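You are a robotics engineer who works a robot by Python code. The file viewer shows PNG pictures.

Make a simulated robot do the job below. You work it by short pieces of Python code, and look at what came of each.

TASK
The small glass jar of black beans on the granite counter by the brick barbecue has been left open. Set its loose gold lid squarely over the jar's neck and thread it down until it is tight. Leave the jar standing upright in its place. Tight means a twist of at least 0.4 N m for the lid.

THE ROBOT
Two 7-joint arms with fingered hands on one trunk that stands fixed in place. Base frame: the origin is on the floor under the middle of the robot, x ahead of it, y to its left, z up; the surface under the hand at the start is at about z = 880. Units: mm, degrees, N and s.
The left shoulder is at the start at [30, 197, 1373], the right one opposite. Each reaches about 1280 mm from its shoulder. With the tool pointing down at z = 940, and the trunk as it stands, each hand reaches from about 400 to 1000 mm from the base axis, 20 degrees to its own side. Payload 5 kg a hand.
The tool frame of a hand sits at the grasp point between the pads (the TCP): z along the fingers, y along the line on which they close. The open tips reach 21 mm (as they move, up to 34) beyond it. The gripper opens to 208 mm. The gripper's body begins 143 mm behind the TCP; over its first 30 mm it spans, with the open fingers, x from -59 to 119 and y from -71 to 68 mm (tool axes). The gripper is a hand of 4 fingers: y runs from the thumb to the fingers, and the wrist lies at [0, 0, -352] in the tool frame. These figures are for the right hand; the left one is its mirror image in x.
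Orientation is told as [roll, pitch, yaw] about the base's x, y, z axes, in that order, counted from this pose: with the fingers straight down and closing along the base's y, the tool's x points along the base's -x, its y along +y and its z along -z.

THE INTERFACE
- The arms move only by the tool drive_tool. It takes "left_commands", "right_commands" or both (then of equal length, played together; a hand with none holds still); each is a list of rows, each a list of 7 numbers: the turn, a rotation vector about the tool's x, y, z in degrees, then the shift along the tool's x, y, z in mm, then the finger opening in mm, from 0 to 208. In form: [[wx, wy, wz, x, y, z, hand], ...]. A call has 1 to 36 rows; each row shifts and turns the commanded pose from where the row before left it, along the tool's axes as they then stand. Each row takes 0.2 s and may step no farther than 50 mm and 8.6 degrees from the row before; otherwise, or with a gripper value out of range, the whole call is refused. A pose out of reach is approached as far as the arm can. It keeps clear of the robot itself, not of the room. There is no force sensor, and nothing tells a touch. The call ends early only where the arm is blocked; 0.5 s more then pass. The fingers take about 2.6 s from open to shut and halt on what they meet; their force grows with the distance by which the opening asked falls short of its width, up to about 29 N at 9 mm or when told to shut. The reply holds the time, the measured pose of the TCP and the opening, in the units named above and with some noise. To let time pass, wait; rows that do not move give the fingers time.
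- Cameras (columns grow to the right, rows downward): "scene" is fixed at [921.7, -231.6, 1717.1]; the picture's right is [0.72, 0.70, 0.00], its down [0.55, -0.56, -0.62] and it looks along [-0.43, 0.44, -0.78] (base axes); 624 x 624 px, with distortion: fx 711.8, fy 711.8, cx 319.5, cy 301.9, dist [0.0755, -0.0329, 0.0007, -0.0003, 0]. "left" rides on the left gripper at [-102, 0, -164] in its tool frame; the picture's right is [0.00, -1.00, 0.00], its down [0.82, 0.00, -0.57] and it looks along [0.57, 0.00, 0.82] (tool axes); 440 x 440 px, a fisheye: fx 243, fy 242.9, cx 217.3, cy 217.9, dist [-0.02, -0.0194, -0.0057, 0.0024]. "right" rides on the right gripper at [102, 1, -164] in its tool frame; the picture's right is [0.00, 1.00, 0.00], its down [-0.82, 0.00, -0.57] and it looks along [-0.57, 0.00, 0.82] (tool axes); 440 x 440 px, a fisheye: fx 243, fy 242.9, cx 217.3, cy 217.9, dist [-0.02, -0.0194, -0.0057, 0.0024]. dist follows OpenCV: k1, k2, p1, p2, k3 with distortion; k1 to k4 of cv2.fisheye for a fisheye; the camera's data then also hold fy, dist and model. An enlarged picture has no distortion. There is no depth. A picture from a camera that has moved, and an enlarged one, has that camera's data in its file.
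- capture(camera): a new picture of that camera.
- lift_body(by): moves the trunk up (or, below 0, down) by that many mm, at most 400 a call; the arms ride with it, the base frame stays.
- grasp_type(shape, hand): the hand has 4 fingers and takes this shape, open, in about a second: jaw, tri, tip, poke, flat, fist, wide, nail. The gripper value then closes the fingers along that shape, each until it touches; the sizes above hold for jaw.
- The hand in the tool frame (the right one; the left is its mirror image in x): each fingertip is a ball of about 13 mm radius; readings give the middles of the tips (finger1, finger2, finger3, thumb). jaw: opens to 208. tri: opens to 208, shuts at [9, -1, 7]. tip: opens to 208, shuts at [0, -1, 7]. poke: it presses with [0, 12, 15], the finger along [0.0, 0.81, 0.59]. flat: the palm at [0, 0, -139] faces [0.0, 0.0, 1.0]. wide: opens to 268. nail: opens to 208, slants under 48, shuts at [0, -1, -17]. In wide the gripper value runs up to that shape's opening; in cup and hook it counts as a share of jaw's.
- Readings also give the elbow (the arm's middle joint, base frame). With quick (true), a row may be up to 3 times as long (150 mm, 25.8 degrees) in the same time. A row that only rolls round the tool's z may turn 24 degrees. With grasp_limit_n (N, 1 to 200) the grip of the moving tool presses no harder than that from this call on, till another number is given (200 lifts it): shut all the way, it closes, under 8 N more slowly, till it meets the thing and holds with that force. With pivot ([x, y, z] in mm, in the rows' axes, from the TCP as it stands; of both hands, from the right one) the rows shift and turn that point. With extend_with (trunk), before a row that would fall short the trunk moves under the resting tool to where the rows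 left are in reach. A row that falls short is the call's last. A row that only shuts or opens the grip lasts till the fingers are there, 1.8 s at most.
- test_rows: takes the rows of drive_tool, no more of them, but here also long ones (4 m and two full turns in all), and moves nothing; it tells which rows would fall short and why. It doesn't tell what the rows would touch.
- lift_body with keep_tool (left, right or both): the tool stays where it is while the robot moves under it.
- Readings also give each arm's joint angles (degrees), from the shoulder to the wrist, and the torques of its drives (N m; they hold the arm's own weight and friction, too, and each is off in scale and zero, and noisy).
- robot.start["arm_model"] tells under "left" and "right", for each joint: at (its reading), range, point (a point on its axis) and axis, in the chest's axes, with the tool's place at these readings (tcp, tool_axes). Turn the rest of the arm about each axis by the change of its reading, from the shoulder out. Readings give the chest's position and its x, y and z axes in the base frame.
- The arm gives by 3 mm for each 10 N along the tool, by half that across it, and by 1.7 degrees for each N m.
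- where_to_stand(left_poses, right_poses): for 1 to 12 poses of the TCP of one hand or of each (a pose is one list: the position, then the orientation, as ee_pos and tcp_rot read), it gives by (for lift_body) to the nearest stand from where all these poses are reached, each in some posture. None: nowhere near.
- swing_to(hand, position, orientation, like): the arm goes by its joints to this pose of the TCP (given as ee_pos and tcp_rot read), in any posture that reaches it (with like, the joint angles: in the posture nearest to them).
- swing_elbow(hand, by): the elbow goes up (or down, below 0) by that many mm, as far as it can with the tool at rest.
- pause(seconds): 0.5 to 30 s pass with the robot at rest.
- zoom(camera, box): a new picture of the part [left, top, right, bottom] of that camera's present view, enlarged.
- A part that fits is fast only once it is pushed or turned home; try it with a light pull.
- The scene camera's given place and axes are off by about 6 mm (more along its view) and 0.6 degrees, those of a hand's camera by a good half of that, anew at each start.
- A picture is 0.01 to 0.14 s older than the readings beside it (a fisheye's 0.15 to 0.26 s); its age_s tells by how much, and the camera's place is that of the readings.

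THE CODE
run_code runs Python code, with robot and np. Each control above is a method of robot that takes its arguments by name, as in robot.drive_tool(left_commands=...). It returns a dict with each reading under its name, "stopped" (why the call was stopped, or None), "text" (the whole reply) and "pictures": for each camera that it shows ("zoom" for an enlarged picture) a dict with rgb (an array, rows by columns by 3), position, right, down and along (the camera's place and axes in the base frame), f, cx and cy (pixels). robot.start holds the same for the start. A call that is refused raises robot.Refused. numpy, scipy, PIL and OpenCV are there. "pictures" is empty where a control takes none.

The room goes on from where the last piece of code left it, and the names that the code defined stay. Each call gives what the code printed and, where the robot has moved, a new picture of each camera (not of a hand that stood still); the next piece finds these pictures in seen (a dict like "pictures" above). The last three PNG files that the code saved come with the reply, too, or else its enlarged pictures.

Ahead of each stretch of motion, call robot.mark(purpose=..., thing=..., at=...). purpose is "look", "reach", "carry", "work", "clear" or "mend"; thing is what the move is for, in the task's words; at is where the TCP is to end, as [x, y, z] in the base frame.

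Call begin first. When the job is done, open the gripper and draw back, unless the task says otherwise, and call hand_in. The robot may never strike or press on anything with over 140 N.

Request:
begin()

```text
The code runs in /workdir/runs/start0.
time: 0.0
left_ee_pos: [351.8, 285.9, 1207.4]
left_tcp_rot: [0.0, 0.1, 0.1]
left_opening: 207.9
left_shape: jaw
left_fingertips: [[-37.3, 116.4, 7.7], [0.1, 117.0, 7.9], [36.5, 118.0, 7.7], [-0.1, -119.9, 5.9]]
left_joint angles: [7.0, -9.1, 3.4, 142.2, -26.3, 48.7, 104.3]
left_joint torques: [-5.14, -14.21, 6.71, -17.58, -0.14, 0.02, -0.08]
left_elbow: [-0.4, 354.0, 1827.1]
right_ee_pos: [736.4, -156.8, 1173.1]
right_tcp_rot: [0.0, 0.0, 0.0]
right_opening: 207.6
right_shape: jaw
right_fingertips: [[37.4, 116.1, 8.9], [0.5, 115.3, 9.0], [-37.5, 115.9, 9.7], [0.2, -119.5, 6.2]]
right_joint angles: [-0.1, 37.6, 10.6, 88.4, -30.3, 61.2, -64.9]
right_joint torques: [-17.59, -44.85, 11.25, -16.26, 0.09, 0.02, -0.16]
right_elbow: [356.0, -309.7, 1708.7]
trunk travel left (down, up): [-225.0, 265.0]
chest position: [3.1, 2.0, 1371.5]
chest axes: [[1.0, 0.0, -0.003], [0.0, 1.0, -0.0005], [0.003, 0.0005, 1.0]]
at 0 s; pictures: scene, right, left
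```

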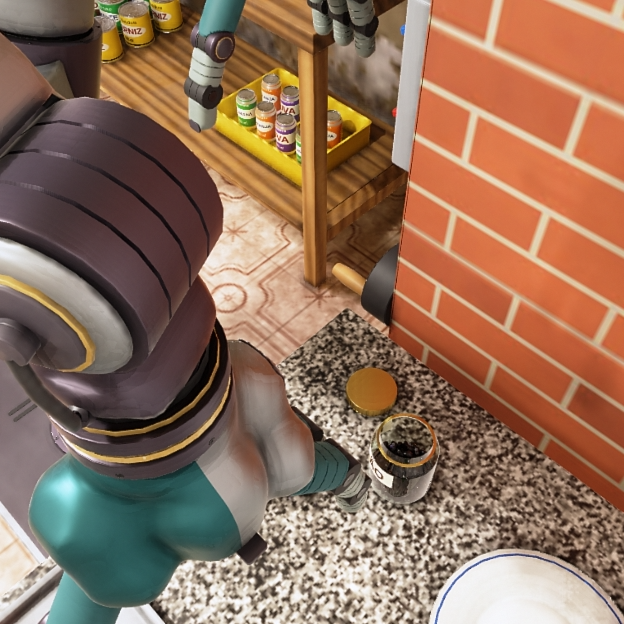

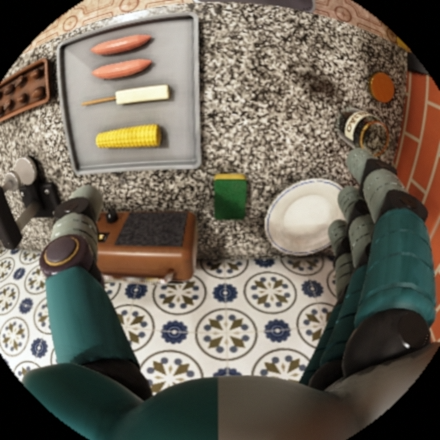

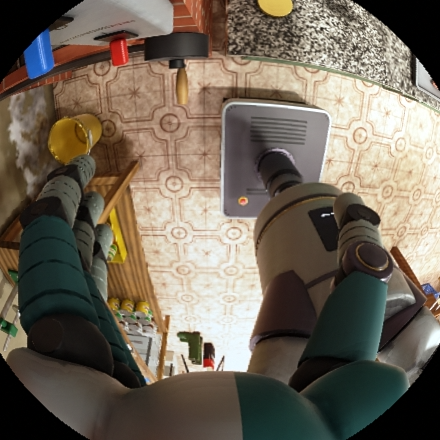

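```python
import json
print(robot.start.keys())
for k,v in robot.start['pictures'].items():
    print(k,{a:b for a,b in v.items() if a!='rgb'})
print(robot.start['arm_model'])
z1=robot.zoom(camera='scene',box=[320,350,480,510])
print({a:b for a,b in z1['pictures']['zoom'].items() if a!='rgb'})
z2=robot.zoom(camera='right',box=[320,60,420,160])
print({a:b for a,b in z2['pictures']['zoom'].items() if a!='rgb'})
z3=robot.zoom(camera='left',box=[210,0,330,120])
print({a:b for a,b in z3['pictures']['zoom'].items() if a!='rgb'})
```

```text
dict_keys(['stopped', 'text', 'time', 'left_ee_pos', 'left_tcp_rot', 'left_opening', 'left_shape', 'left_fingertips', 'left_joint angles', 'left_joint torques', 'left_elbow', 'right_ee_pos', 'right_tcp_rot', 'right_opening', 'right_shape', 'right_fingertips', 'right_joint angles', 'right_joint torques', 'right_elbow', 'trunk travel left (down, up)', 'chest position', 'chest axes', 'pictures', 'arm_model'])
scene {'position': array([ 921.7, -231.6, 1717.1]), 'right': array([0.7168, 0.6973, 0.    ]), 'down': array([ 0.5467, -0.562 , -0.6207]), 'along': array([-0.4328,  0.4449, -0.7841]), 'f': 711.8, 'cx': 319.5, 'cy': 301.9, 'fy': 711.8, 'dist': array([ 0.0755, -0.0329,  0.0007, -0.0003,  0.    ]), 'model': 'radial', 'age_s': 0.081}
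right {'position': array([ 634.3, -157. , 1336.3]), 'right': array([ 3.4e-03,  1.0e+00, -5.0e-04]), 'down': array([ 0.8208, -0.0025,  0.5713]), 'along': array([ 0.5713, -0.0023, -0.8208]), 'f': 243.0, 'cx': 217.3, 'cy': 217.9, 'fy': 242.9, 'dist': array([-0.02  , -0.0194, -0.0057,  0.0024]), 'model': 'fisheye', 'age_s': 0.227}
left {'position': array([ 456.6,  285.9, 1370.6]), 'right': array([ 0.0045, -1.    ,  0.0018]), 'down': array([-0.8181, -0.0026,  0.5751]), 'along': array([-0.575 , -0.0041, -0.8181]), 'f': 243.0, 'cx': 217.3, 'cy': 217.9, 'fy': 242.9, 'dist': array([-0.02  , -0.0194, -0.0057,  0.0024]), 'model': 'fisheye', 'age_s': 0.203}
{'left': {'at': [6.96, -9.06, 3.43, 142.23, -26.29, 48.68, 104.29], 'range': [[-129.0, 129.0], [-84.0, 118.0], [-147.0, 147.0], [2.0, 147.0], [-164.0, 164.0], [-115.0, 115.0], [-172.0, 172.0]], 'point': [[26.3, 135.3, -165.3], [25.8, 196.2, 1.9], [3.0, 242.2, 135.9], [-7.9, 354.2, 454.3], [124.5, 340.2, 390.3], [343.6, 284.4, 192.6], [343.7, 284.4, 122.6]], 'axis': [[-0.0029, 0.3425, 0.9395], [-0.1201, 0.9326, -0.3403], [0.1592, -0.3203, -0.9339], [-0.0612, 0.9409, -0.3331], [-0.7294, 0.1856, 0.6585], [0.2469, 0.969, 0.0003], [-0.0024, 0.0003, 1.0]], 'slides': [False, False, False, False, False, False, False], 'tcp': [344.4, 284.3, -159.6], 'tool_axes': [[-1.0, 0.0001, -0.0024], [0.0001, 1.0, -0.0003], [0.0024, -0.0003, -1.0]]}, 'right': {'at': [-0.13, 37.58, 10.57, 88.4, -30.33, 61.25, -64.9], 'range': [[-129.0, 129.0], [-84.0, 118.0], [-147.0, 147.0], [2.0, 147.0], [-164.0, 164.0], [-115.0, 115.0], [-172.0, 172.0]], 'point': [[26.3, -136.4, -165.5], [25.8, -197.5, 1.7], [113.0, -236.4, 108.9], [350.1, -310.7, 337.5], [488.0, -270.2, 303.0], [727.3, -158.5, 160.0], [727.7, -158.5, 90.0]], 'axis': [[0.0029, 0.3433, -0.9392], [-0.0033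, 0.9392, 0.3433], [0.6076, -0.2708, 0.7467], [-0.1489, 0.8846, 0.442], [0.7969, 0.372, -0.4761], [-0.4243, 0.9055, -0.0025], [0.0061, 0.0001, -1.0]], 'slides': [False, False, False, False, False, False, False], 'tcp': [729.4, -158.5, -192.1], 'tool_axes': [[-1.0, -0.0001, -0.0061], [-0.0001, 1.0, 0.0001], [0.0061, 0.0001, -1.0]]}}
{'position': array([ 921.7, -231.6, 1717.1]), 'right': array([0.7168, 0.6973, 0.    ]), 'down': array([ 0.5467, -0.562 , -0.6207]), 'along': array([-0.4328,  0.4449, -0.7841]), 'f': 2786.8, 'cx': -2.0, 'cy': -186.5, 'age_s': 0.081}
{'position': array([ 634.3, -157. , 1336.3]), 'right': array([ 3.4e-03,  1.0e+00, -5.0e-04]), 'down': array([ 0.8208, -0.0025,  0.5713]), 'along': array([ 0.5713, -0.0023, -0.8208]), 'f': 233.6, 'cx': -61.2, 'cy': 500.7, 'age_s': 0.227}
{'position': array([ 456.6,  285.9, 1370.6]), 'right': array([ 0.0045, -1.    ,  0.0018]), 'down': array([-0.8181, -0.0026,  0.5751]), 'along': array([-0.575 , -0.0041, -0.8181]), 'f': 374.1, 'cx': 73.0, 'cy': 600.0, 'age_s': 0.203}
at 0 s; pictures: 002_zoom.png, 003_zoom.png, 004_zoom.png
```

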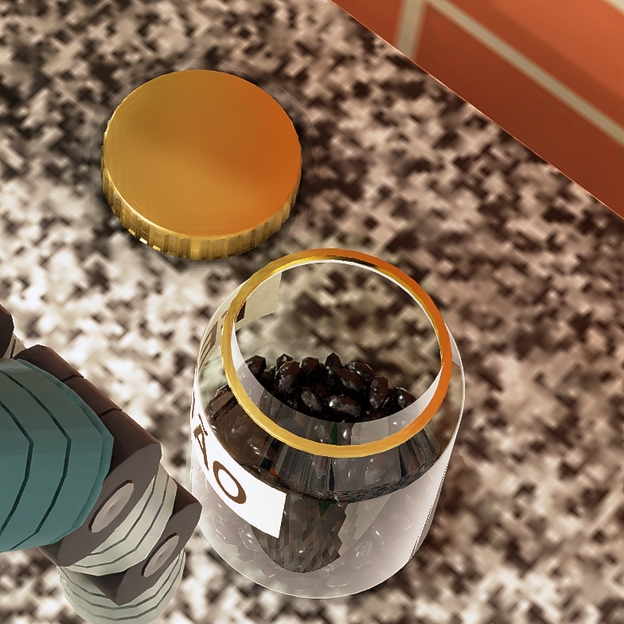

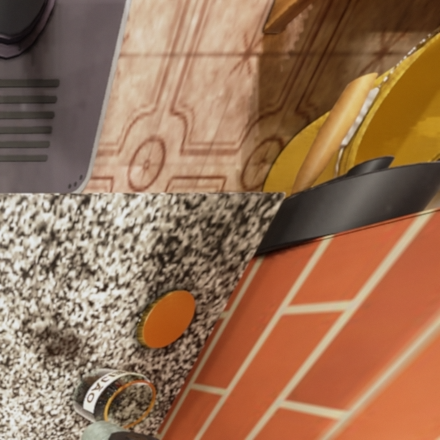

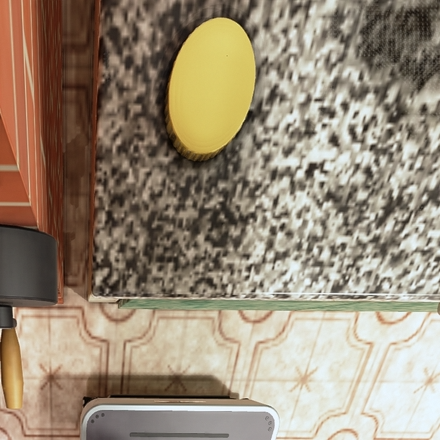

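```python
import cv2
from PIL import Image, ImageDraw
from scipy.spatial.transform import Rotation as Rot
from scipy.optimize import least_squares
np.set_printoptions(precision=2,suppress=True,linewidth=150)
def ray(p,u,v):
    m=p.get('model')
    K=np.array([[p['f'],0,p['cx']],[0,p.get('fy',p['f']),p['cy']],[0,0,1.]])
    pt=np.array([[[u,v]]],float)
    if m=='fisheye': x,y=cv2.fisheye.undistortPoints(pt,K,np.array(p['dist'],float))[0,0]
    elif m=='radial': x,y=cv2.undistortPoints(pt,K,np.array(p['dist'],float))[0,0]
    else: x,y=(u-p['cx'])/p['f'],(v-p['cy'])/p['f']
    d=np.array(p['along'])+x*np.array(p['right'])+y*np.array(p['down'])
    return np.array(p['position'],float),d/np.linalg.norm(d)
def proj(p,P):
    P=np.atleast_2d(np.array(P,float))-p['position']
    c=np.stack([P@p['right'],P@p['down'],P@p['along']],1)
    m=p.get('model')
    K=np.array([[p['f'],0,p['cx']],[0,p.get('fy',p['f']),p['cy']],[0,0,1.]])
    if m=='fisheye':
        r=np.hypot(c[:,0],c[:,1]); th=np.arctan2(r,c[:,2]); k=p['dist']
        td=th*(1+k[0]*th**2+k[1]*th**4+k[2]*th**6+k[3]*th**8)
        return np.stack([p['cx']+K[0,0]*td*c[:,0]/r,p['cy']+K[1,1]*td*c[:,1]/r],1)
    if m=='radial':
        return cv2.projectPoints(c,np.zeros(3),np.zeros(3),K,np.array(p['dist'],float))[0][:,0]
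    return np.stack([p['cx']+p['f']*c[:,0]/c[:,2],p['cy']+p['f']*c[:,1]/c[:,2]],1)
def onz(p,u,v,z):
    o,d=ray(p,u,v); return o+d*(z-o[2])/d[2]
def tri(rs):
    A=np.zeros((3,3));b=np.zeros(3)
    for o,d in rs:
        M=np.eye(3)-np.outer(d,d);A+=M;b+=M@o
    P=np.linalg.solve(A,b)
    return P,[float(np.linalg.norm(np.cross(P-o,d)).round(2)) for o,d in rs]
S=z1['pictures']['zoom'];Rz=z2['pictures']['zoom'];Lz=z3['pictures']['zoom']
S0=robot.start['pictures']['scene'];R0=robot.start['pictures']['right'];L0=robot.start['pictures']['left']
print('lid',tri([ray(S,202,153),ray(Rz,168,319),ray(Lz,213,85)]))
print('lid',tri([ray(S,202,153),ray(Lz,213,85)]))
print('lid',tri([ray(Rz,168,319),ray(Lz,213,85)]))
print('rim',tri([ray(S,337,352),ray(Rz,130,405)]))
print('corner',tri([ray(S0,347,309),ray(Rz,285,194),ray(Lz,90,297)]))
for uv in [(347,309),(280,362),(390,337),(623,515),(160,600)]: print(uv,onz(S0,*uv,880))
for z in (880,895,900):print(onz(S,102,165,z),onz(S,302,160,z))
z4=robot.zoom(camera='right',box=[330,100,390,160])
z5=robot.zoom(camera='right',box=[355,60,410,115])
z6=robot.zoom(camera='scene',box=[270,150,520,400])
```

```text
lid (array([617.73, 177.32, 899.87]), [5.59, 6.16, 1.14])
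lid (array([620.9 , 176.08, 895.27]), [1.31, 1.31])
lid (array([614.29, 177.21, 906.31]), [1.87, 1.87])
rim (array([719.44, 122.94, 967.13]), [5.36, 5.36])
corner (array([491.87, 268.08, 878.64]), [6.11, 5.49, 1.65])
(347, 309) [498.37 262.25 880.  ]
(280, 362) [494.95 127.51 880.  ]
(390, 337) [577.54 268.   880.  ]
(623, 515) [946.21 263.67 880.  ]
(160, 600) [ 627.45 -183.75  880.  ]
[594.49 156.71 880.  ] [643.11 206.83 880.  ]
[600.35 149.75 895.  ] [648.1  198.97 895.  ]
[602.31 147.43 900.  ] [649.77 196.35 900.  ]
at 0 s; pictures: 005_zoom.png, 006_zoom.png, 007_zoom.png
```

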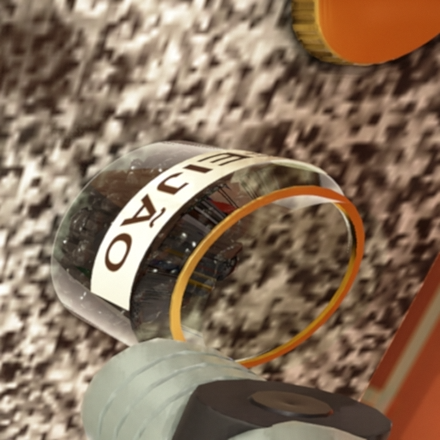

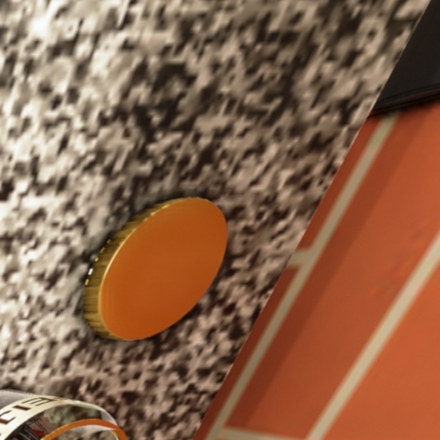

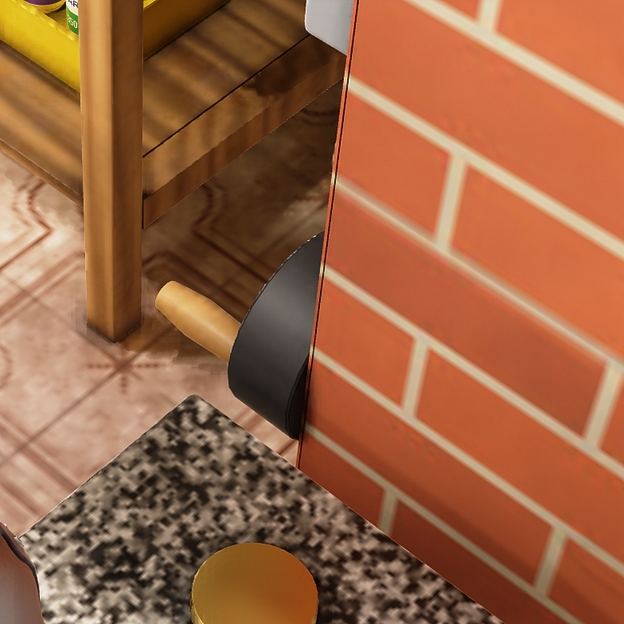

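```python
Z6=z6['pictures']['zoom']
# vertical wall edge: azimuth lines from cameras
def az(p,u,v):
    o,d=ray(p,u,v); return o[:2],d[:2]/np.linalg.norm(d[:2])
def x2(a,b):
    t=np.linalg.solve(np.array([a[1],-b[1]]).T,b[0]-a[0]); return a[0]+t[0]*a[1]
for uv in [(300,465),(356,0)]:
    for uv2 in [(260,253),(435,212)]:
        print('edge',x2(az(Z6,*uv),az(Rz,*uv2)))
print('plate',[onz(S0,*uv,900) for uv in [(430,620),(460,570),(515,549),(580,570),(620,615)]])
print('plate R',[onz(R0,*uv,900) for uv in [(265,228),(300,185),(335,181),(300,256)]])
print('sponge',[onz(R0,*uv,905) for uv in [(214,178),(246,178),(246,218)]])
print('tray',[onz(R0,*uv,895) for uv in [(198,12),(202,168)]])
big=Image.fromarray(L0['rgb']).crop((0,0,330,140)).resize((1320,560),Image.LANCZOS);big.save('L0.png')
z7=robot.zoom(camera='scene',box=[330,0,520,190])
Image.fromarray(z7['pictures']['zoom']['rgb']).save('z7.png')
z8=robot.zoom(camera='scene',box=[355,402,459,506])
Image.fromarray(z8['pictures']['zoom']['rgb']).save('z8.png')
```

```text
edge [528.17 338.88]
edge [534.45 329.77]
edge [529.66 331.92]
edge [535.83 323.04]
plate [array([857.84,   3.58, 900.  ]), array([849.42,  67.82, 900.  ]), array([879.62, 130.36, 900.  ]), array([943.54, 161.62, 900.  ]), array([997.91, 150.36, 900.  ])]
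plate R [array([966.45, -49.27, 900.  ]), array([854.65,  14.98, 900.  ]), array([841.47,  96.67, 900.  ]), array([1059.52,   56.63,  900.  ])]
sponge [array([ 839.27, -164.35,  905.  ]), array([ 839.05, -101.46,  905.  ]), array([934.95, -95.83, 905.  ])]
tray [array([ 513.85, -189.67,  895.  ]), array([ 821.9 , -187.88,  895.  ])]
at 0 s; pictures: L0.png, z7.png, z8.png
```

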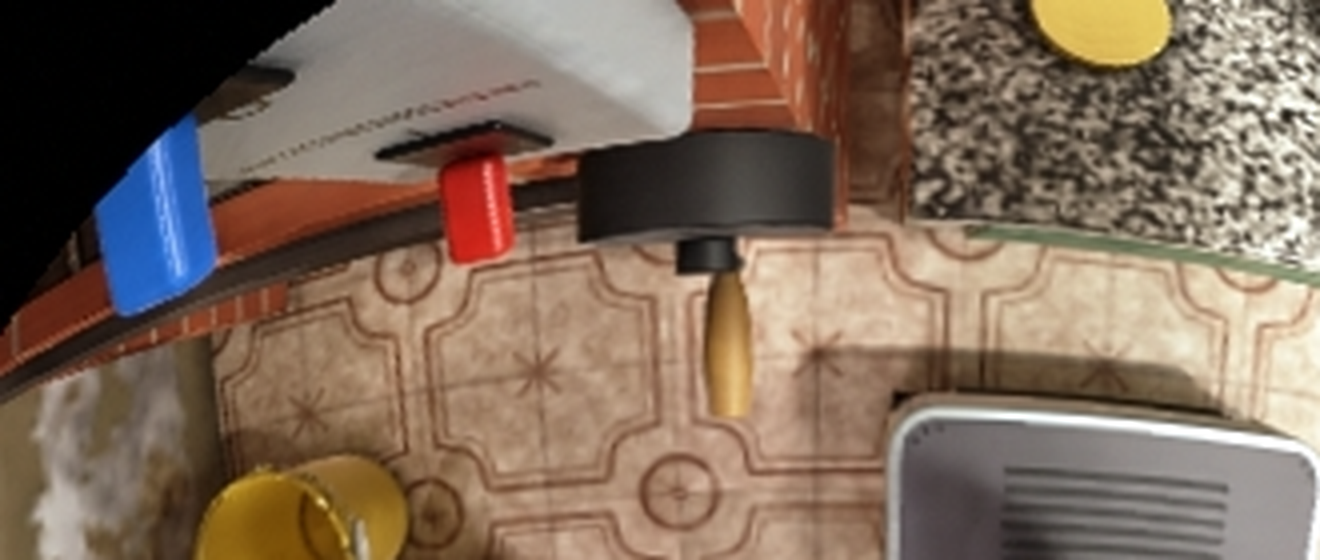

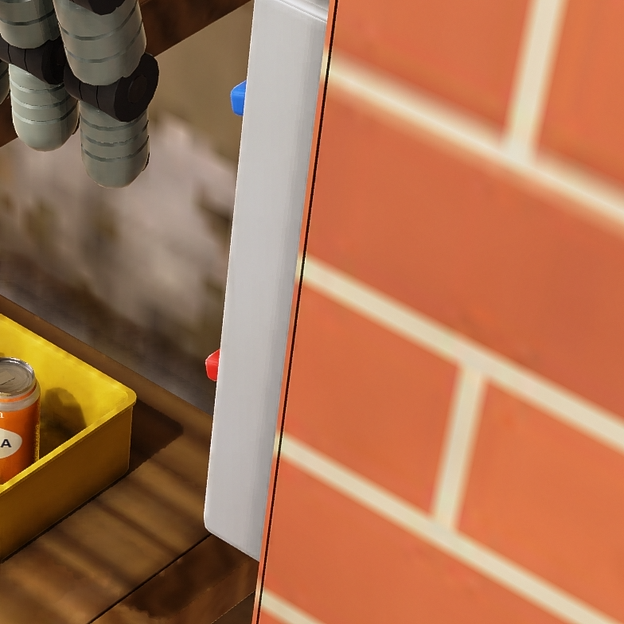

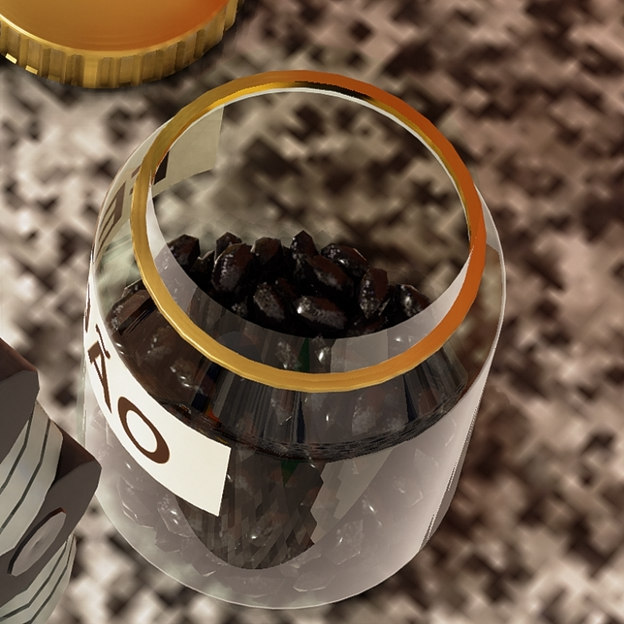

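```python
Z8=z8['pictures']['zoom'];Z4=z4['pictures']['zoom'];Z5=z5['pictures']['zoom']
def fitc(p,pts,z):
    P=np.array([onz(p,u,v,z)[:2] for u,v in pts])
    r=least_squares(lambda a:np.hypot(*(P-a[:2]).T)-a[2],[*P.mean(0),35])
    return r.x,np.abs(r.fun).max().round(2)
rimS=[(310,69),(200,97),(145,160),(131,225),(160,312),(230,372),(315,392),(410,367),(470,305),(487,240),(463,155),(400,92)]
rimR=[(310,185),(250,203),(200,245),(171,305),(290,347),(345,292),(364,240),(348,200)]
for z in (960,970,980,990): print(z,fitc(Z8,rimS,z),fitc(Z4,rimR,z))
baseS=[(105,510),(150,560),(210,594),(280,608),(350,595),(410,555)]
baseR=[(52,270),(62,225),(95,180),(140,150),(58,298),(72,312)]
print('base',fitc(Z8,baseS,883),fitc(Z4,baseR,883))
lidS=[(200,69),(130,94),(102,160),(130,213),(200,236),(270,214),(302,158),(272,95)]
lidSb=[(105,198),(135,238),(200,259),(260,243),(292,207)]
lidL=[(220,17),(190,37),(170,100),(176,135),(200,153),(232,137),(255,70),(247,35)]
lidR=[(195,197),(150,213),(110,260),(100,305),(130,340),(180,322),(220,270),(227,230)]
for z in (890,895,900):print(z,fitc(S,lidS,z),fitc(Lz,lidL,z),fitc(Z5,lidR,z))
print(fitc(S,lidSb,880))
```

```text
960 (array([720.16, 121.77,  34.91]), np.float64(0.97)) (array([719.57, 133.39,  34.91]), np.float64(0.53))
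970 (array([722.83, 117.1 ,  34.45]), np.float64(0.96)) (array([717.31, 125.67,  33.98]), np.float64(0.52))
980 (array([725.49, 112.44,  33.99]), np.float64(0.94)) (array([715.04, 117.95,  33.05]), np.float64(0.5))
990 (array([728.15, 107.77,  33.53]), np.float64(0.93)) (array([712.77, 110.24,  32.12]), np.float64(0.49))
base (array([723.5 , 115.76,  39.08]), np.float64(0.15)) (array([717.81, 125.02,  39.75]), np.float64(0.48))
890 (array([619.18, 179.96,  34.12]), np.float64(1.02)) (array([619.32, 174.53,  33.65]), np.float64(0.66)) (array([613.75, 190.43,  34.92]), np.float64(0.99))
895 (array([621.01, 177.47,  33.91]), np.float64(1.01)) (array([617.63, 175.68,  33.3 ]), np.float64(0.65)) (array([613.98, 186.54,  34.53]), np.float64(0.98))
900 (array([622.83, 174.98,  33.7 ]), np.float64(1.01)) (array([615.94, 176.84,  32.95]), np.float64(0.65)) (array([614.21, 182.65,  34.13]), np.float64(0.96))
(array([620.34, 178.12,  34.54]), np.float64(0.28))
at 0 s; pictures: none, as the robot has not moved
```

```python
from scipy.spatial.transform import Slerp
RD=np.diag([-1.,1,-1])
def rpy2R(r): return Rot.from_euler('xyz',r,degrees=True).as_matrix()@RD
def R2rpy(R): return Rot.from_matrix(R@RD.T).as_euler('xyz',degrees=True)
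def sideR(th,al):
    t,a=np.radians([th,al])
    z=np.array([np.cos(t)*np.cos(a),np.sin(t)*np.cos(a),-np.sin(a)]);x=np.array([np.cos(t)*np.sin(a),np.sin(t)*np.sin(a),np.cos(a)])
    return np.stack([x,np.cross(z,x),z],1)
cmd={h:(np.array(robot.start[h+'_ee_pos'],float),rpy2R(robot.start[h+'_tcp_rot']),208.) for h in('left','right')}
def torows(start,poses):
    p,R,_=start;rows=[]
    for q,Q,o in poses:
        w=Rot.from_matrix(R.T@Q).as_rotvec(degrees=True);t=R.T@(q-p)
        rows.append([*map(float,w),*map(float,t),float(o)]);p,R=q,Q
    return rows
def ease(n,k=0.25):
    t=(np.arange(n)+.5)/n
    v=np.minimum(1,np.minimum(t,1-t)/k); s=np.cumsum(v); return s/s[-1]
def bez(P,s):
    P=[np.array(p,float) for p in P]
    while len(P)>1: P=[a+(b-a)*s for a,b in zip(P[:-1],P[1:])]
    return P[0]
def path(start,ctrl,R1,o1,n,ofrac=1.0,k=0.25):
    p,R,o=start; sl=Slerp([0,1],Rot.from_matrix([R,R1]))
    return [(bez([p]+list(ctrl),s),sl(min(s,1)).as_matrix(),o+(o1-o)*min(1,(i+1)/(n*ofrac))) for i,s in enumerate(ease(n,k))]
def chk(rows):
    a=np.array(rows);return np.linalg.norm(a[:,:3],axis=1).max().round(1),np.linalg.norm(a[:,3:6],axis=1).max().round(1)
JAR=np.array([721,119.]);LID=np.array([618,177.])
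RH=sideR(40,15)
print(R2rpy(RH))
hold=np.array([*JAR,925])-20*RH[:,2]
wait=np.array([590,-30,985.])
pr=path(cmd['right'],[[640,-130,1130],wait],RH,130,26)
pl=path(cmd['left'],[[390,170,1200],[618,177,1130],[618,177,985]],rpy2R([0,0,0]),100,26,ofrac=0.35)
rl,rr=torows(cmd['left'],pl),torows(cmd['right'],pr)
print(chk(rl),chk(rr))
print(robot.test_rows(left_commands=rl,right_commands=rr)['text'])
print(robot.test_rows(right_commands=rr+torows(pr[-1],[(hold,RH,130)]))['text'])
print(robot.where_to_stand(left_poses=[[618,177,912,0,0,0],[721,119,990,0,0,90],[721,119,990,0,0,-90]],right_poses=[[*hold,*R2rpy(RH)]])['text'])
for q,Q,o in pr[::3]: print(q,R2rpy(Q),q-352*Q[:,2],q+Q@[0,177,-40],q+Q@[119,0,-164])
```

```text
[   0.   75. -140.]
(np.float64(0.0), np.float64(22.4)) (np.float64(7.6), np.float64(16.9))
every row is in reach
left fingertips at the last pose, as now bent (base frame): [[654.0, 292.0, 978.0], [617.0, 292.0, 978.0], [580.0, 292.0, 978.0], [616.0, 55.0, 981.0]]
right fingertips at the last pose, as now bent (base frame): [[678.0, -108.0, 1020.0], [670.0, -115.0, 984.0], [663.0, -121.0, 948.0], [517.0, 64.0, 985.0]]
every row is in reach
right fingertips at the last pose, as now bent (base frame): [[794.0, 28.0, 965.0], [787.0, 22.0, 929.0], [779.0, 16.0, 894.0], [634.0, 200.0, 930.0]]
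by: 0.0
[ 735.64 -156.59 1172.76] [ 0.35  0.13 -0.45] [ 736.41 -158.73 1524.75] [ 737.13   20.16 1213.83] [ 617.   -156.64 1337.02]
[ 724.44 -153.13 1167.27] [ 5.42  2.37 -7.14] [ 734.66 -187.93 1517.39] [ 748.19   17.67 1223.76] [ 611.23 -154.56 1335.31]
[ 700.93 -143.74 1152.68] [ 15.54   9.21 -21.12] [ 717.6  -251.26 1487.44] [ 771.35    0.39 1237.53] [ 599.12 -151.51 1327.7 ]
[ 675.17 -129.44 1131.  ] [ 25.31  20.04 -36.39] [ 673.66 -315.29 1429.94] [ 790.8   -37.14 1236.07] [ 584.47 -149.71 1311.06]
[ 651.6  -111.7  1104.52] [ 32.42  32.93 -50.95] [ 606.81 -356.04 1353.92] [ 795.05  -85.4  1212.51] [ 567.81 -147.97 1285.41]
[ 630.22  -90.5  1073.24] [ 36.1   47.02 -66.32] [ 523.82 -364.36 1267.12] [ 779.74 -134.07 1166.37] [ 548.07 -143.8  1250.63]
[ 611.02  -65.86 1037.15] [ 33.42  61.3  -86.27] [ 434.32 -335.64 1178.22] [ 743.92 -172.24 1099.99] [ 524.98 -134.53 1207.26]
[ 596.48  -42.31 1002.86] [  17.61   71.82 -115.85] [ 361.65 -282.73 1107.52] [ 699.43 -188.98 1031.46] [ 503.26 -120.92 1164.69]
[590.39 -30.79 986.14] [   1.33   74.87 -138.26] [ 331.47 -250.84 1078.  ] [ 675.81 -190.47  997.65] [ 492.94 -112.63 1143.81]
at 0 s; pictures: scene
```

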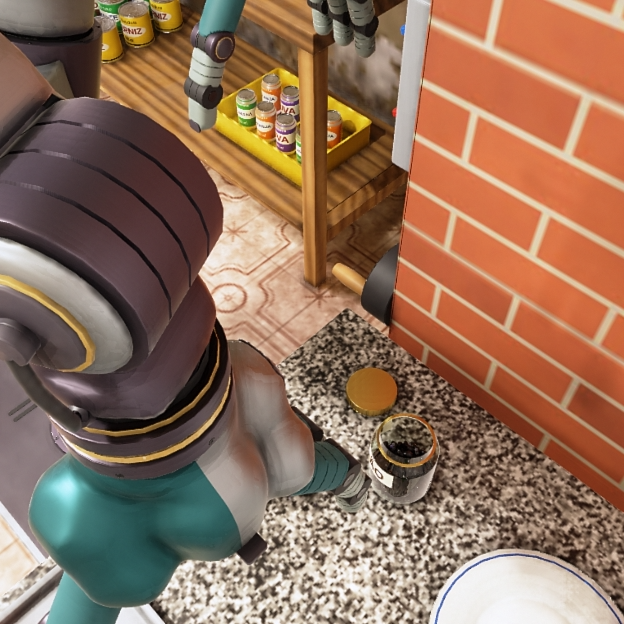

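```python
last={}
def show(r,keys=('ee_pos','tcp_rot','opening','fingertips','joint angles','joint torques','elbow'),hands=('left','right')):
    print('t',r['time'],'stopped',r['stopped'],'chest',r.get('chest position'))
    for h in hands:
        for k in keys:
            if h+'_'+k in r: print(' ',h,k,np.array(r[h+'_'+k]).tolist())
def go(left=None,right=None,quiet=False,**kw):
    a={}
    if left: a['left_commands']=torows(cmd['left'],left)
    if right: a['right_commands']=torows(cmd['right'],right)
    r=robot.drive_tool(**a,**kw)
    if left: cmd['left']=left[-1]
    if right: cmd['right']=right[-1]
    last.update(r)
    if not quiet: show(r)
    return r
def path(start,ctrl,R1,o1,n,k=0.25):
    p,R,o=start; sl=Slerp([0,1],Rot.from_matrix([R,R1]))
    return [(bez([p]+list(ctrl),s),sl(min(s,1)).as_matrix(),o1) for s in ease(n,k)]
robot.mark(purpose='reach',thing='gold lid (left hand), jar of black beans (right hand)',at=[618,177,985])
r=robot.grasp_type(shape='tip',hand='right')
show(r,hands=('right',))
pr=path(cmd['right'],[[640,-130,1130],wait],RH,130,26)
pl=path(cmd['left'],[[390,170,1200],[618,177,1130],[618,177,985]],rpy2R([0,0,0]),96,26)
r=go(pl,pr)
```

```text
t 0.9 stopped None chest [3.1, 2.0, 1371.4]
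  right ee_pos [736.9, -157.2, 1172.8]
  right tcp_rot [0.0, 0.1, 0.0]
  right opening 207.6
  right fingertips [[37.3, 161.8, -18.1], [0.5, 115.3, 9.0], [-36.8, 161.4, -18.0], [0.4, -120.0, 6.3]]
  right joint angles [-0.1, 37.6, 10.6, 88.2, -30.3, 61.4, -65.0]
  right joint torques [-16.68, -43.85, 10.72, -15.67, -0.03, -0.1, -0.39]
  right elbow [356.2, -309.2, 1708.3]
t 7.6 stopped None chest [4.5, -0.8, 1371.0]
  left ee_pos [616.6, 174.8, 986.7]
  left tcp_rot [0.1, 0.0, 0.0]
  left opening 96.0
  left fingertips [[-37.5, 60.4, 9.1], [0.2, 60.7, 8.6], [37.2, 61.0, 8.9], [-0.2, -64.4, 6.1]]
  left joint angles [0.9, 40.3, 2.0, 112.4, -40.2, 34.3, 125.6]
  left joint torques [-15.83, -39.51, 9.35, -12.69, 0.05, 0.09, -0.12]
  left elbow [374.5, 317.4, 1689.1]
  right ee_pos [589.5, -30.1, 986.3]
  right tcp_rot [0.0, 75.1, -139.9]
  right opening 129.8
  right fingertips [[36.6, 164.9, -19.4], [0.0, 77.0, 7.6], [-36.8, 164.5, -20.5], [-0.2, -80.9, 6.0]]
  right joint angles [98.3, 109.5, 56.7, 137.0, 23.4, -24.1, -74.5]
  right joint torques [-6.32, -12.27, 16.37, 21.25, -1.21, 4.97, -0.61]
  right elbow [2.3, -553.1, 1050.7]
at 8 s; pictures: scene, right, left
```

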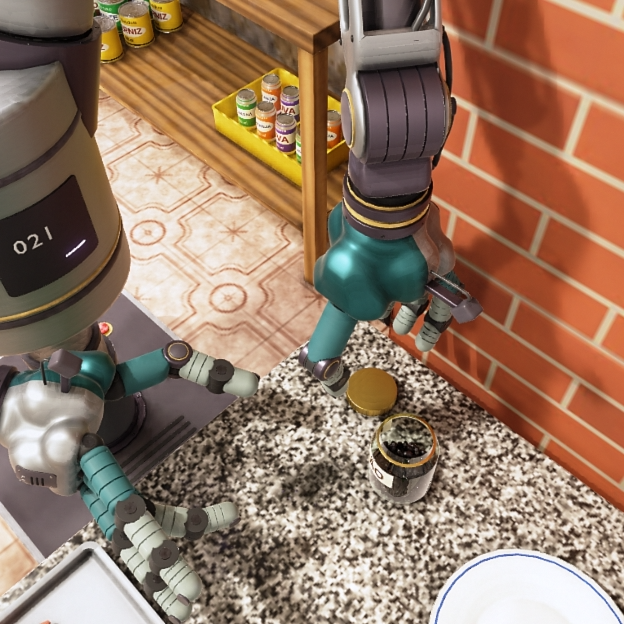

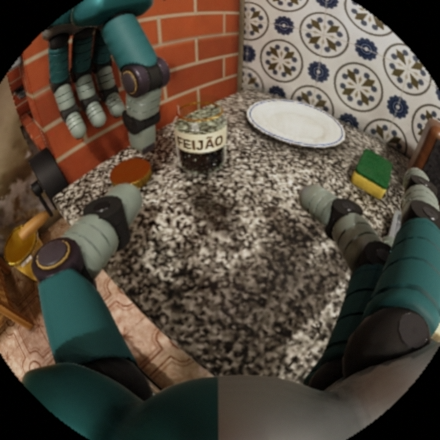

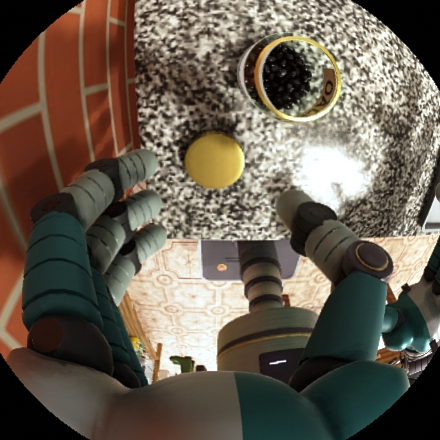

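```python
def Z(cam,box,name=None):
    p=robot.zoom(camera=cam,box=box)['pictures']['zoom']
    if name: Image.fromarray(p['rgb']).resize((880,880),Image.BICUBIC).save(name+'.png') if p['rgb'].shape[0]==440 else Image.fromarray(p['rgb']).save(name+'.png')
    return p
A1=Z('left',[175,120,255,200],'A1');A2=Z('left',[230,20,350,140],'A2');A3=Z('right',[100,85,240,225],'A3')
V1=dict(seen)
for p in (A1,A2,A3): print({a:b for a,b in p.items() if a!='rgb'})
```

```text
{'position': array([ 721.5,  176.5, 1150.1]), 'right': array([ 0., -1.,  0.]), 'down': array([-0.82, -0.  ,  0.57]), 'along': array([-0.57, -0.  , -0.82]), 'f': 1224.7, 'cx': 232.7, 'cy': 530.5, 'age_s': 0.211}
{'position': array([ 721.5,  176.5, 1150.1]), 'right': array([ 0., -1.,  0.]), 'down': array([-0.82, -0.  ,  0.57]), 'along': array([-0.57, -0.  , -0.82]), 'f': 420.6, 'cx': 14.0, 'cy': 579.9, 'age_s': 0.211}
{'position': array([ 489.4, -116.3, 1127.2]), 'right': array([ 0.64, -0.77, -0.  ]), 'down': array([-0.59, -0.49, -0.64]), 'along': array([ 0.49,  0.42, -0.76]), 'f': 610.5, 'cx': 373.0, 'cy': 420.2, 'age_s': 0.236}
at 8 s; pictures: A1.png, A2.png, A3.png
```

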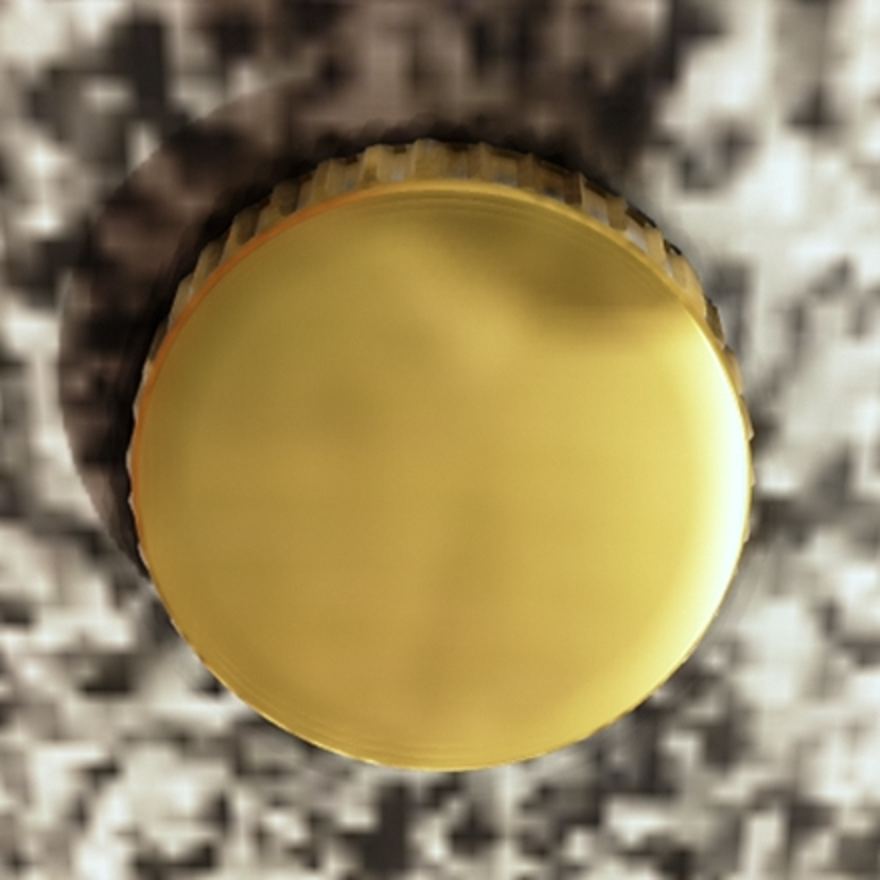

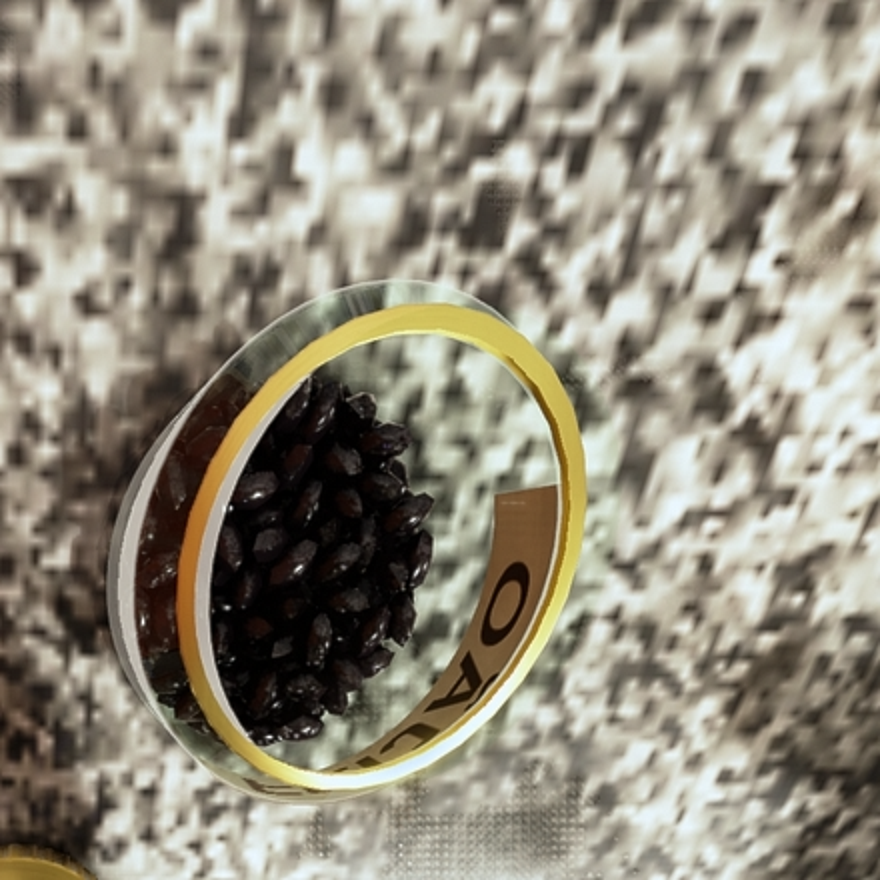

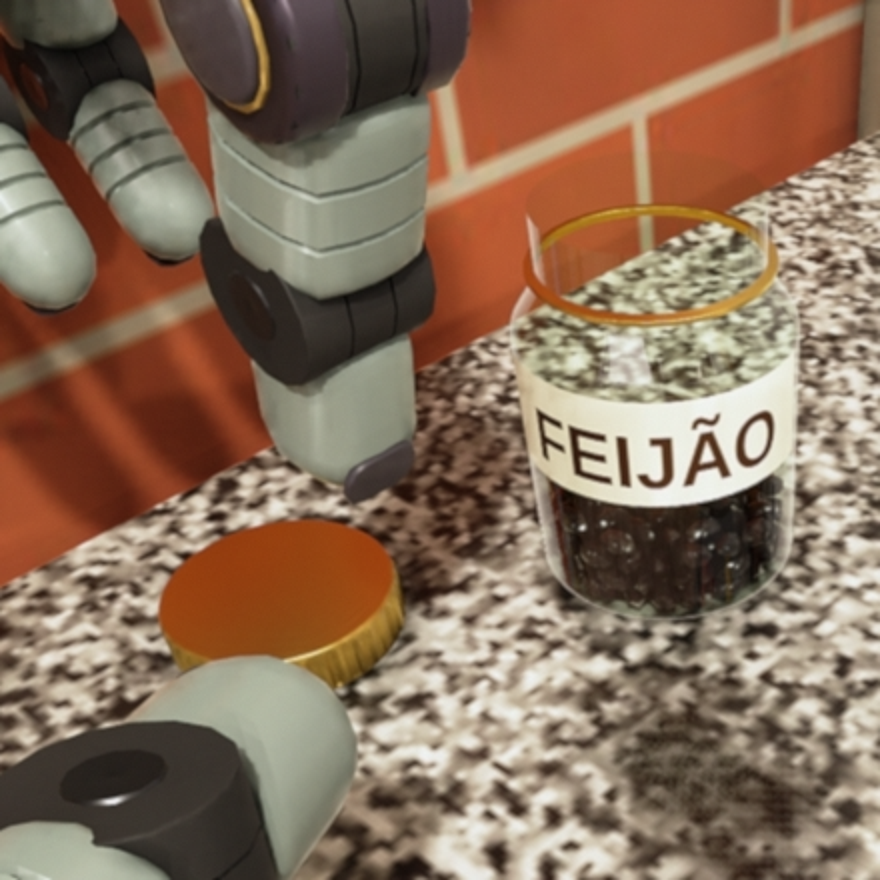

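```python
h2=lambda L:[((u+.5)/2-.5,(v+.5)/2-.5) for u,v in L]
lidA1=h2([(440,181),(300,215),(190,310),(136,430),(145,560),(230,690),(340,755),(445,771),(560,750),(680,670),(745,530),(735,380),(660,265),(550,199)])
lidA1b=h2([(440,139),(320,165),(230,228),(560,165),(660,232)])
lidA3=h2([(160,608),(200,550),(300,519),(370,538),(398,580),(360,632),(300,655)])
lidA3b=h2([(345,682),(385,655),(403,615)])
ringA2=h2([(430,303),(330,335),(250,405),(195,505),(176,610),(195,710),(260,772),(340,790),(430,765),(520,685),(572,580),(586,480),(565,385),(510,322)])
ringA3=h2([(524,265),(560,308),(650,325),(740,308),(778,260),(740,220),(655,205),(570,222)])
topA3=h2([(526,203),(560,168),(650,148),(735,163),(769,200)])
baseA3=h2([(560,585),(600,610),(665,621),(730,608),(775,578)])
for z in (890,893,896,899): print('lid',z,fitc(A1,lidA1,z),fitc(A3,lidA3,z),fitc(S,lidS,z)[0],fitc(Lz,lidL,z)[0])
for z in (877,880,883): print('lidb',z,fitc(A1,lidA1b,z),fitc(A3,lidA3b,z))
for z in (964,967,970,973): print('ring',z,fitc(A2,ringA2,z),fitc(A3,ringA3,z),fitc(Z8,rimS,z)[0],fitc(Z4,rimR,z)[0])
for z in (980,985,990): print('top',z,fitc(A3,topA3,z))
for z in (877,880,883): print('base',z,fitc(A3,baseA3,z))
A4=Z('right',[168,85,238,155],'A4')
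A5=Z('scene',[355,390,459,494],'A5')
```

```text
lid 890 (array([616.27, 178.63,  34.47]), np.float64(0.3)) (array([628.11, 189.15,  35.24]), np.float64(1.25)) [619.18 179.96  34.12] [619.32 174.53  33.65]
lid 893 (array([617.49, 178.6 ,  34.07]), np.float64(0.3)) (array([626.35, 185.29,  34.79]), np.float64(1.24)) [620.27 178.46  33.99] [618.31 175.22  33.44]
lid 896 (array([618.7 , 178.58,  33.67]), np.float64(0.3)) (array([624.6 , 181.43,  34.35]), np.float64(1.22)) [621.37 176.97  33.87] [617.29 175.92  33.23]
lid 899 (array([619.92, 178.55,  33.27]), np.float64(0.29)) (array([622.84, 177.56,  33.9 ]), np.float64(1.21)) [622.47 175.48  33.75] [616.28 176.61  33.02]
lidb 877 (array([617.68, 178.66,  33.9 ]), np.float64(0.14)) (array([627.94, 183.38,  31.17]), np.float64(0.0))
lidb 880 (array([618.82, 178.63,  33.53]), np.float64(0.13)) (array([626.28, 179.79,  30.8 ]), np.float64(0.0))
lidb 883 (array([619.96, 178.61,  33.15]), np.float64(0.13)) (array([624.61, 176.19,  30.42]), np.float64(0.0))
ring 964 (array([720.42, 113.34,  36.01]), np.float64(0.93)) (array([746.2 , 135.66,  37.49]), np.float64(0.9)) [721.23 119.9   34.73] [718.67 130.3   34.53]
ring 967 (array([720.44, 114.36,  35.43]), np.float64(0.91)) (array([741.48, 131.03,  36.8 ]), np.float64(0.88)) [722.03 118.5   34.59] [717.99 127.99  34.26]
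ring 970 (array([720.46, 115.38,  34.85]), np.float64(0.9)) (array([736.76, 126.4 ,  36.11]), np.float64(0.87)) [722.83 117.1   34.45] [717.31 125.67  33.98]
ring 973 (array([720.47, 116.4 ,  34.27]), np.float64(0.88)) (array([732.04, 121.77,  35.42]), np.float64(0.85)) [723.62 115.7   34.31] [716.63 123.36  33.7 ]
top 980 (array([749.49, 139.05,  34.29]), np.float64(0.56))
top 985 (array([740.66, 130.38,  33.12]), np.float64(0.54))
top 990 (array([731.82, 121.7 ,  31.96]), np.float64(0.52))
base 877 (array([734.45, 125.26,  40.99]), np.float64(0.15))
base 880 (array([731.51, 122.36,  40.5 ]), np.float64(0.15))
base 883 (array([728.57, 119.47,  40.01]), np.float64(0.15))
at 8 s; pictures: A4.png, A5.png
```

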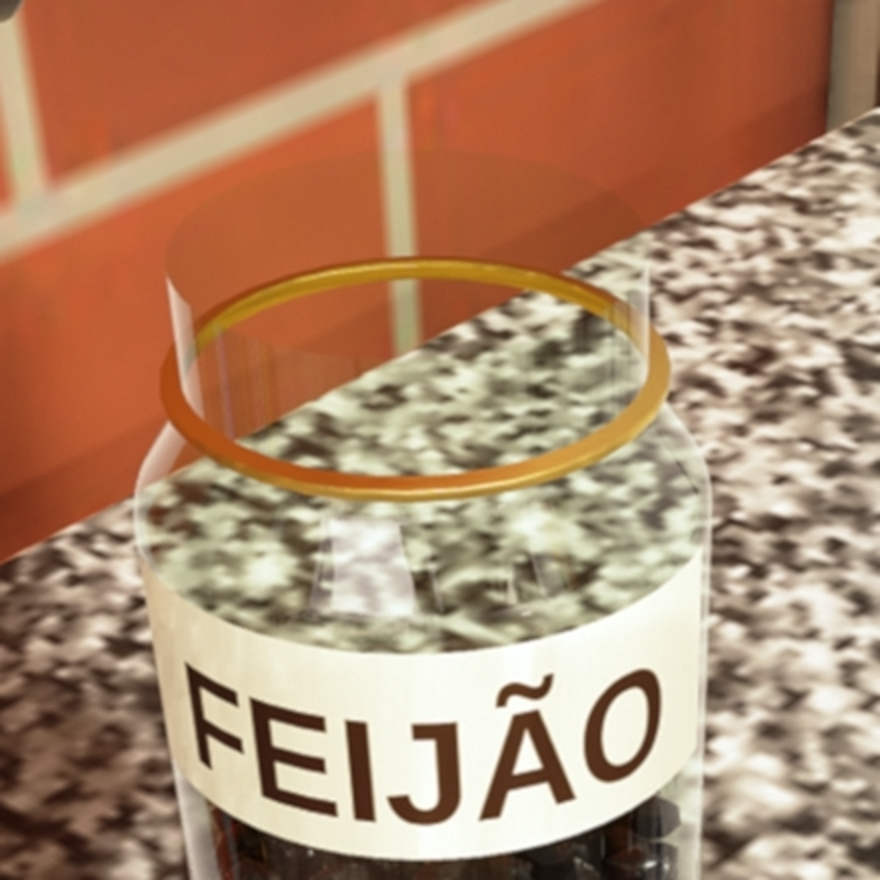

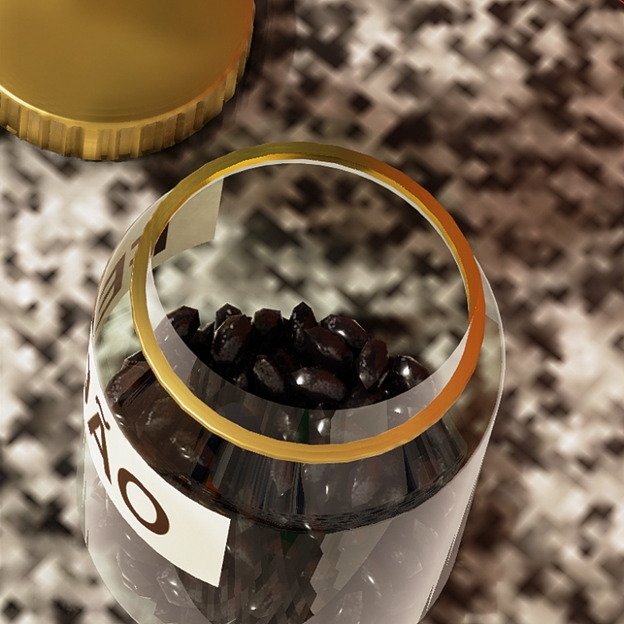

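```python
def ortho(p,x0,x1,y0,y1,z,res=0.5):
    xs=np.arange(x0,x1,res);ys=np.arange(y0,y1,res)
    X,Y=np.meshgrid(xs,ys)
    P=np.stack([X.ravel(),Y.ravel(),np.full(X.size,z)],1)
    uv=proj(p,P).astype(np.float32)
    g=cv2.cvtColor(np.ascontiguousarray(p['rgb']),cv2.COLOR_RGB2GRAY).astype(np.float32)
    H,W=g.shape
    front=((P-p['position'])@p['along']>10)
    m=(front&(uv[:,0]>1)&(uv[:,0]<W-2)&(uv[:,1]>1)&(uv[:,1]<H-2)).reshape(X.shape)
    return cv2.remap(g,uv[:,0].reshape(X.shape),uv[:,1].reshape(X.shape),cv2.INTER_LINEAR),m
BOX=(490,860,-190,270)
def zz(cam,box): return robot.zoom(camera=cam,box=box)['pictures']['zoom']
SC=[zz('scene',b) for b in ([250,300,450,500],[380,340,580,540],[250,424,450,624],[100,424,300,624])]
def match(pa,pb,z=880,half=36,srch=36,step=44,thr=0.72):
    a,ma=ortho(pa,*BOX,z);b,mb=ortho(pb,*BOX,z)
    a=cv2.GaussianBlur(a,(0,0),1.5)-cv2.GaussianBlur(a,(0,0),14);b=cv2.GaussianBlur(b,(0,0),1.5)-cv2.GaussianBlur(b,(0,0),14)
    out=[]
    for i in range(half+srch,a.shape[0]-half-srch,step):
        for j in range(half+srch,a.shape[1]-half-srch,step):
            if not ma[i-half:i+half,j-half:j+half].all() or not mb[i-half:i+half,j-half:j+half].all(): continue
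            t=a[i-half:i+half,j-half:j+half]
            if t.std()<8: continue
            c=cv2.matchTemplate(b[i-half-srch:i+half+srch,j-half-srch:j+half+srch],t,cv2.TM_CCOEFF_NORMED)
            k,l=np.unravel_index(c.argmax(),c.shape)
            if c.max()<thr or min(k,l)==0 or max(k,l)==2*srch: continue
            dk=.5*(c[k-1,l]-c[k+1,l])/(c[k-1,l]-2*c[k,l]+c[k+1,l]);dl=.5*(c[k,l-1]-c[k,l+1])/(c[k,l-1]-2*c[k,l]+c[k,l+1])
            Pa=np.array([BOX[0]+j*.5,BOX[2]+i*.5,z]);Pb=Pa+[.5*(l+dl-srch),.5*(k+dk-srch),0]
            out.append((Pa,Pb))
    return out
views=[('left',Lz),('left',V1['left']),('left',A2),('left',A1),('right',R0),('right',Rz),('right',Z4),('right',Z5),('right',V1['right']),('right',A3),
       ('right',zz('right',[140,150,300,310])),('left',zz('left',[130,90,290,250])),('left',zz('left',[260,80,420,240]))]
M=[]
def addviews(vs):
    for c,p in vs:
        n=0;ds=[]
        for s in SC:
            for Pa,Pb in match(s,p):
                M.append(('scene',s,Pa,c,p,Pb));n+=1;ds.append(Pb-Pa)
        print(c,p['position'],n,np.median(ds,0) if n else None)
addviews(views)
```

```text
left [ 456.6  285.9 1370.6] 49 [-3.65 -1.33  0.  ]
left [ 721.5  176.5 1150.1] 128 [-2.85  0.87  0.  ]
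left [ 721.5  176.5 1150.1] 23 [-3.17  0.21  0.  ]
left [ 721.5  176.5 1150.1] 2 [-3.82 -0.41  0.  ]
right [ 634.3 -157.  1336.3] 153 [-8.2   6.63  0.  ]
right [ 634.3 -157.  1336.3] 116 [-7.6   7.62  0.  ]
right [ 634.3 -157.  1336.3] 22 [-6.99  7.8   0.  ]
right [ 634.3 -157.  1336.3] 25 [-7.48  8.55  0.  ]
right [ 489.4 -116.3 1127.2] 129 [3.93 3.02 0.  ]
right [ 489.4 -116.3 1127.2] 41 [4.3  3.82 0.  ]
right [ 489.4 -116.3 1127.2] 102 [4.18 2.04 0.  ]
left [ 721.5  176.5 1150.1] 30 [-2.71  0.99  0.  ]
left [ 721.5  176.5 1150.1] 70 [-3.81  0.17  0.  ]
at 8 s; pictures: 026_zoom.png, 027_zoom.png, 028_zoom.png
```

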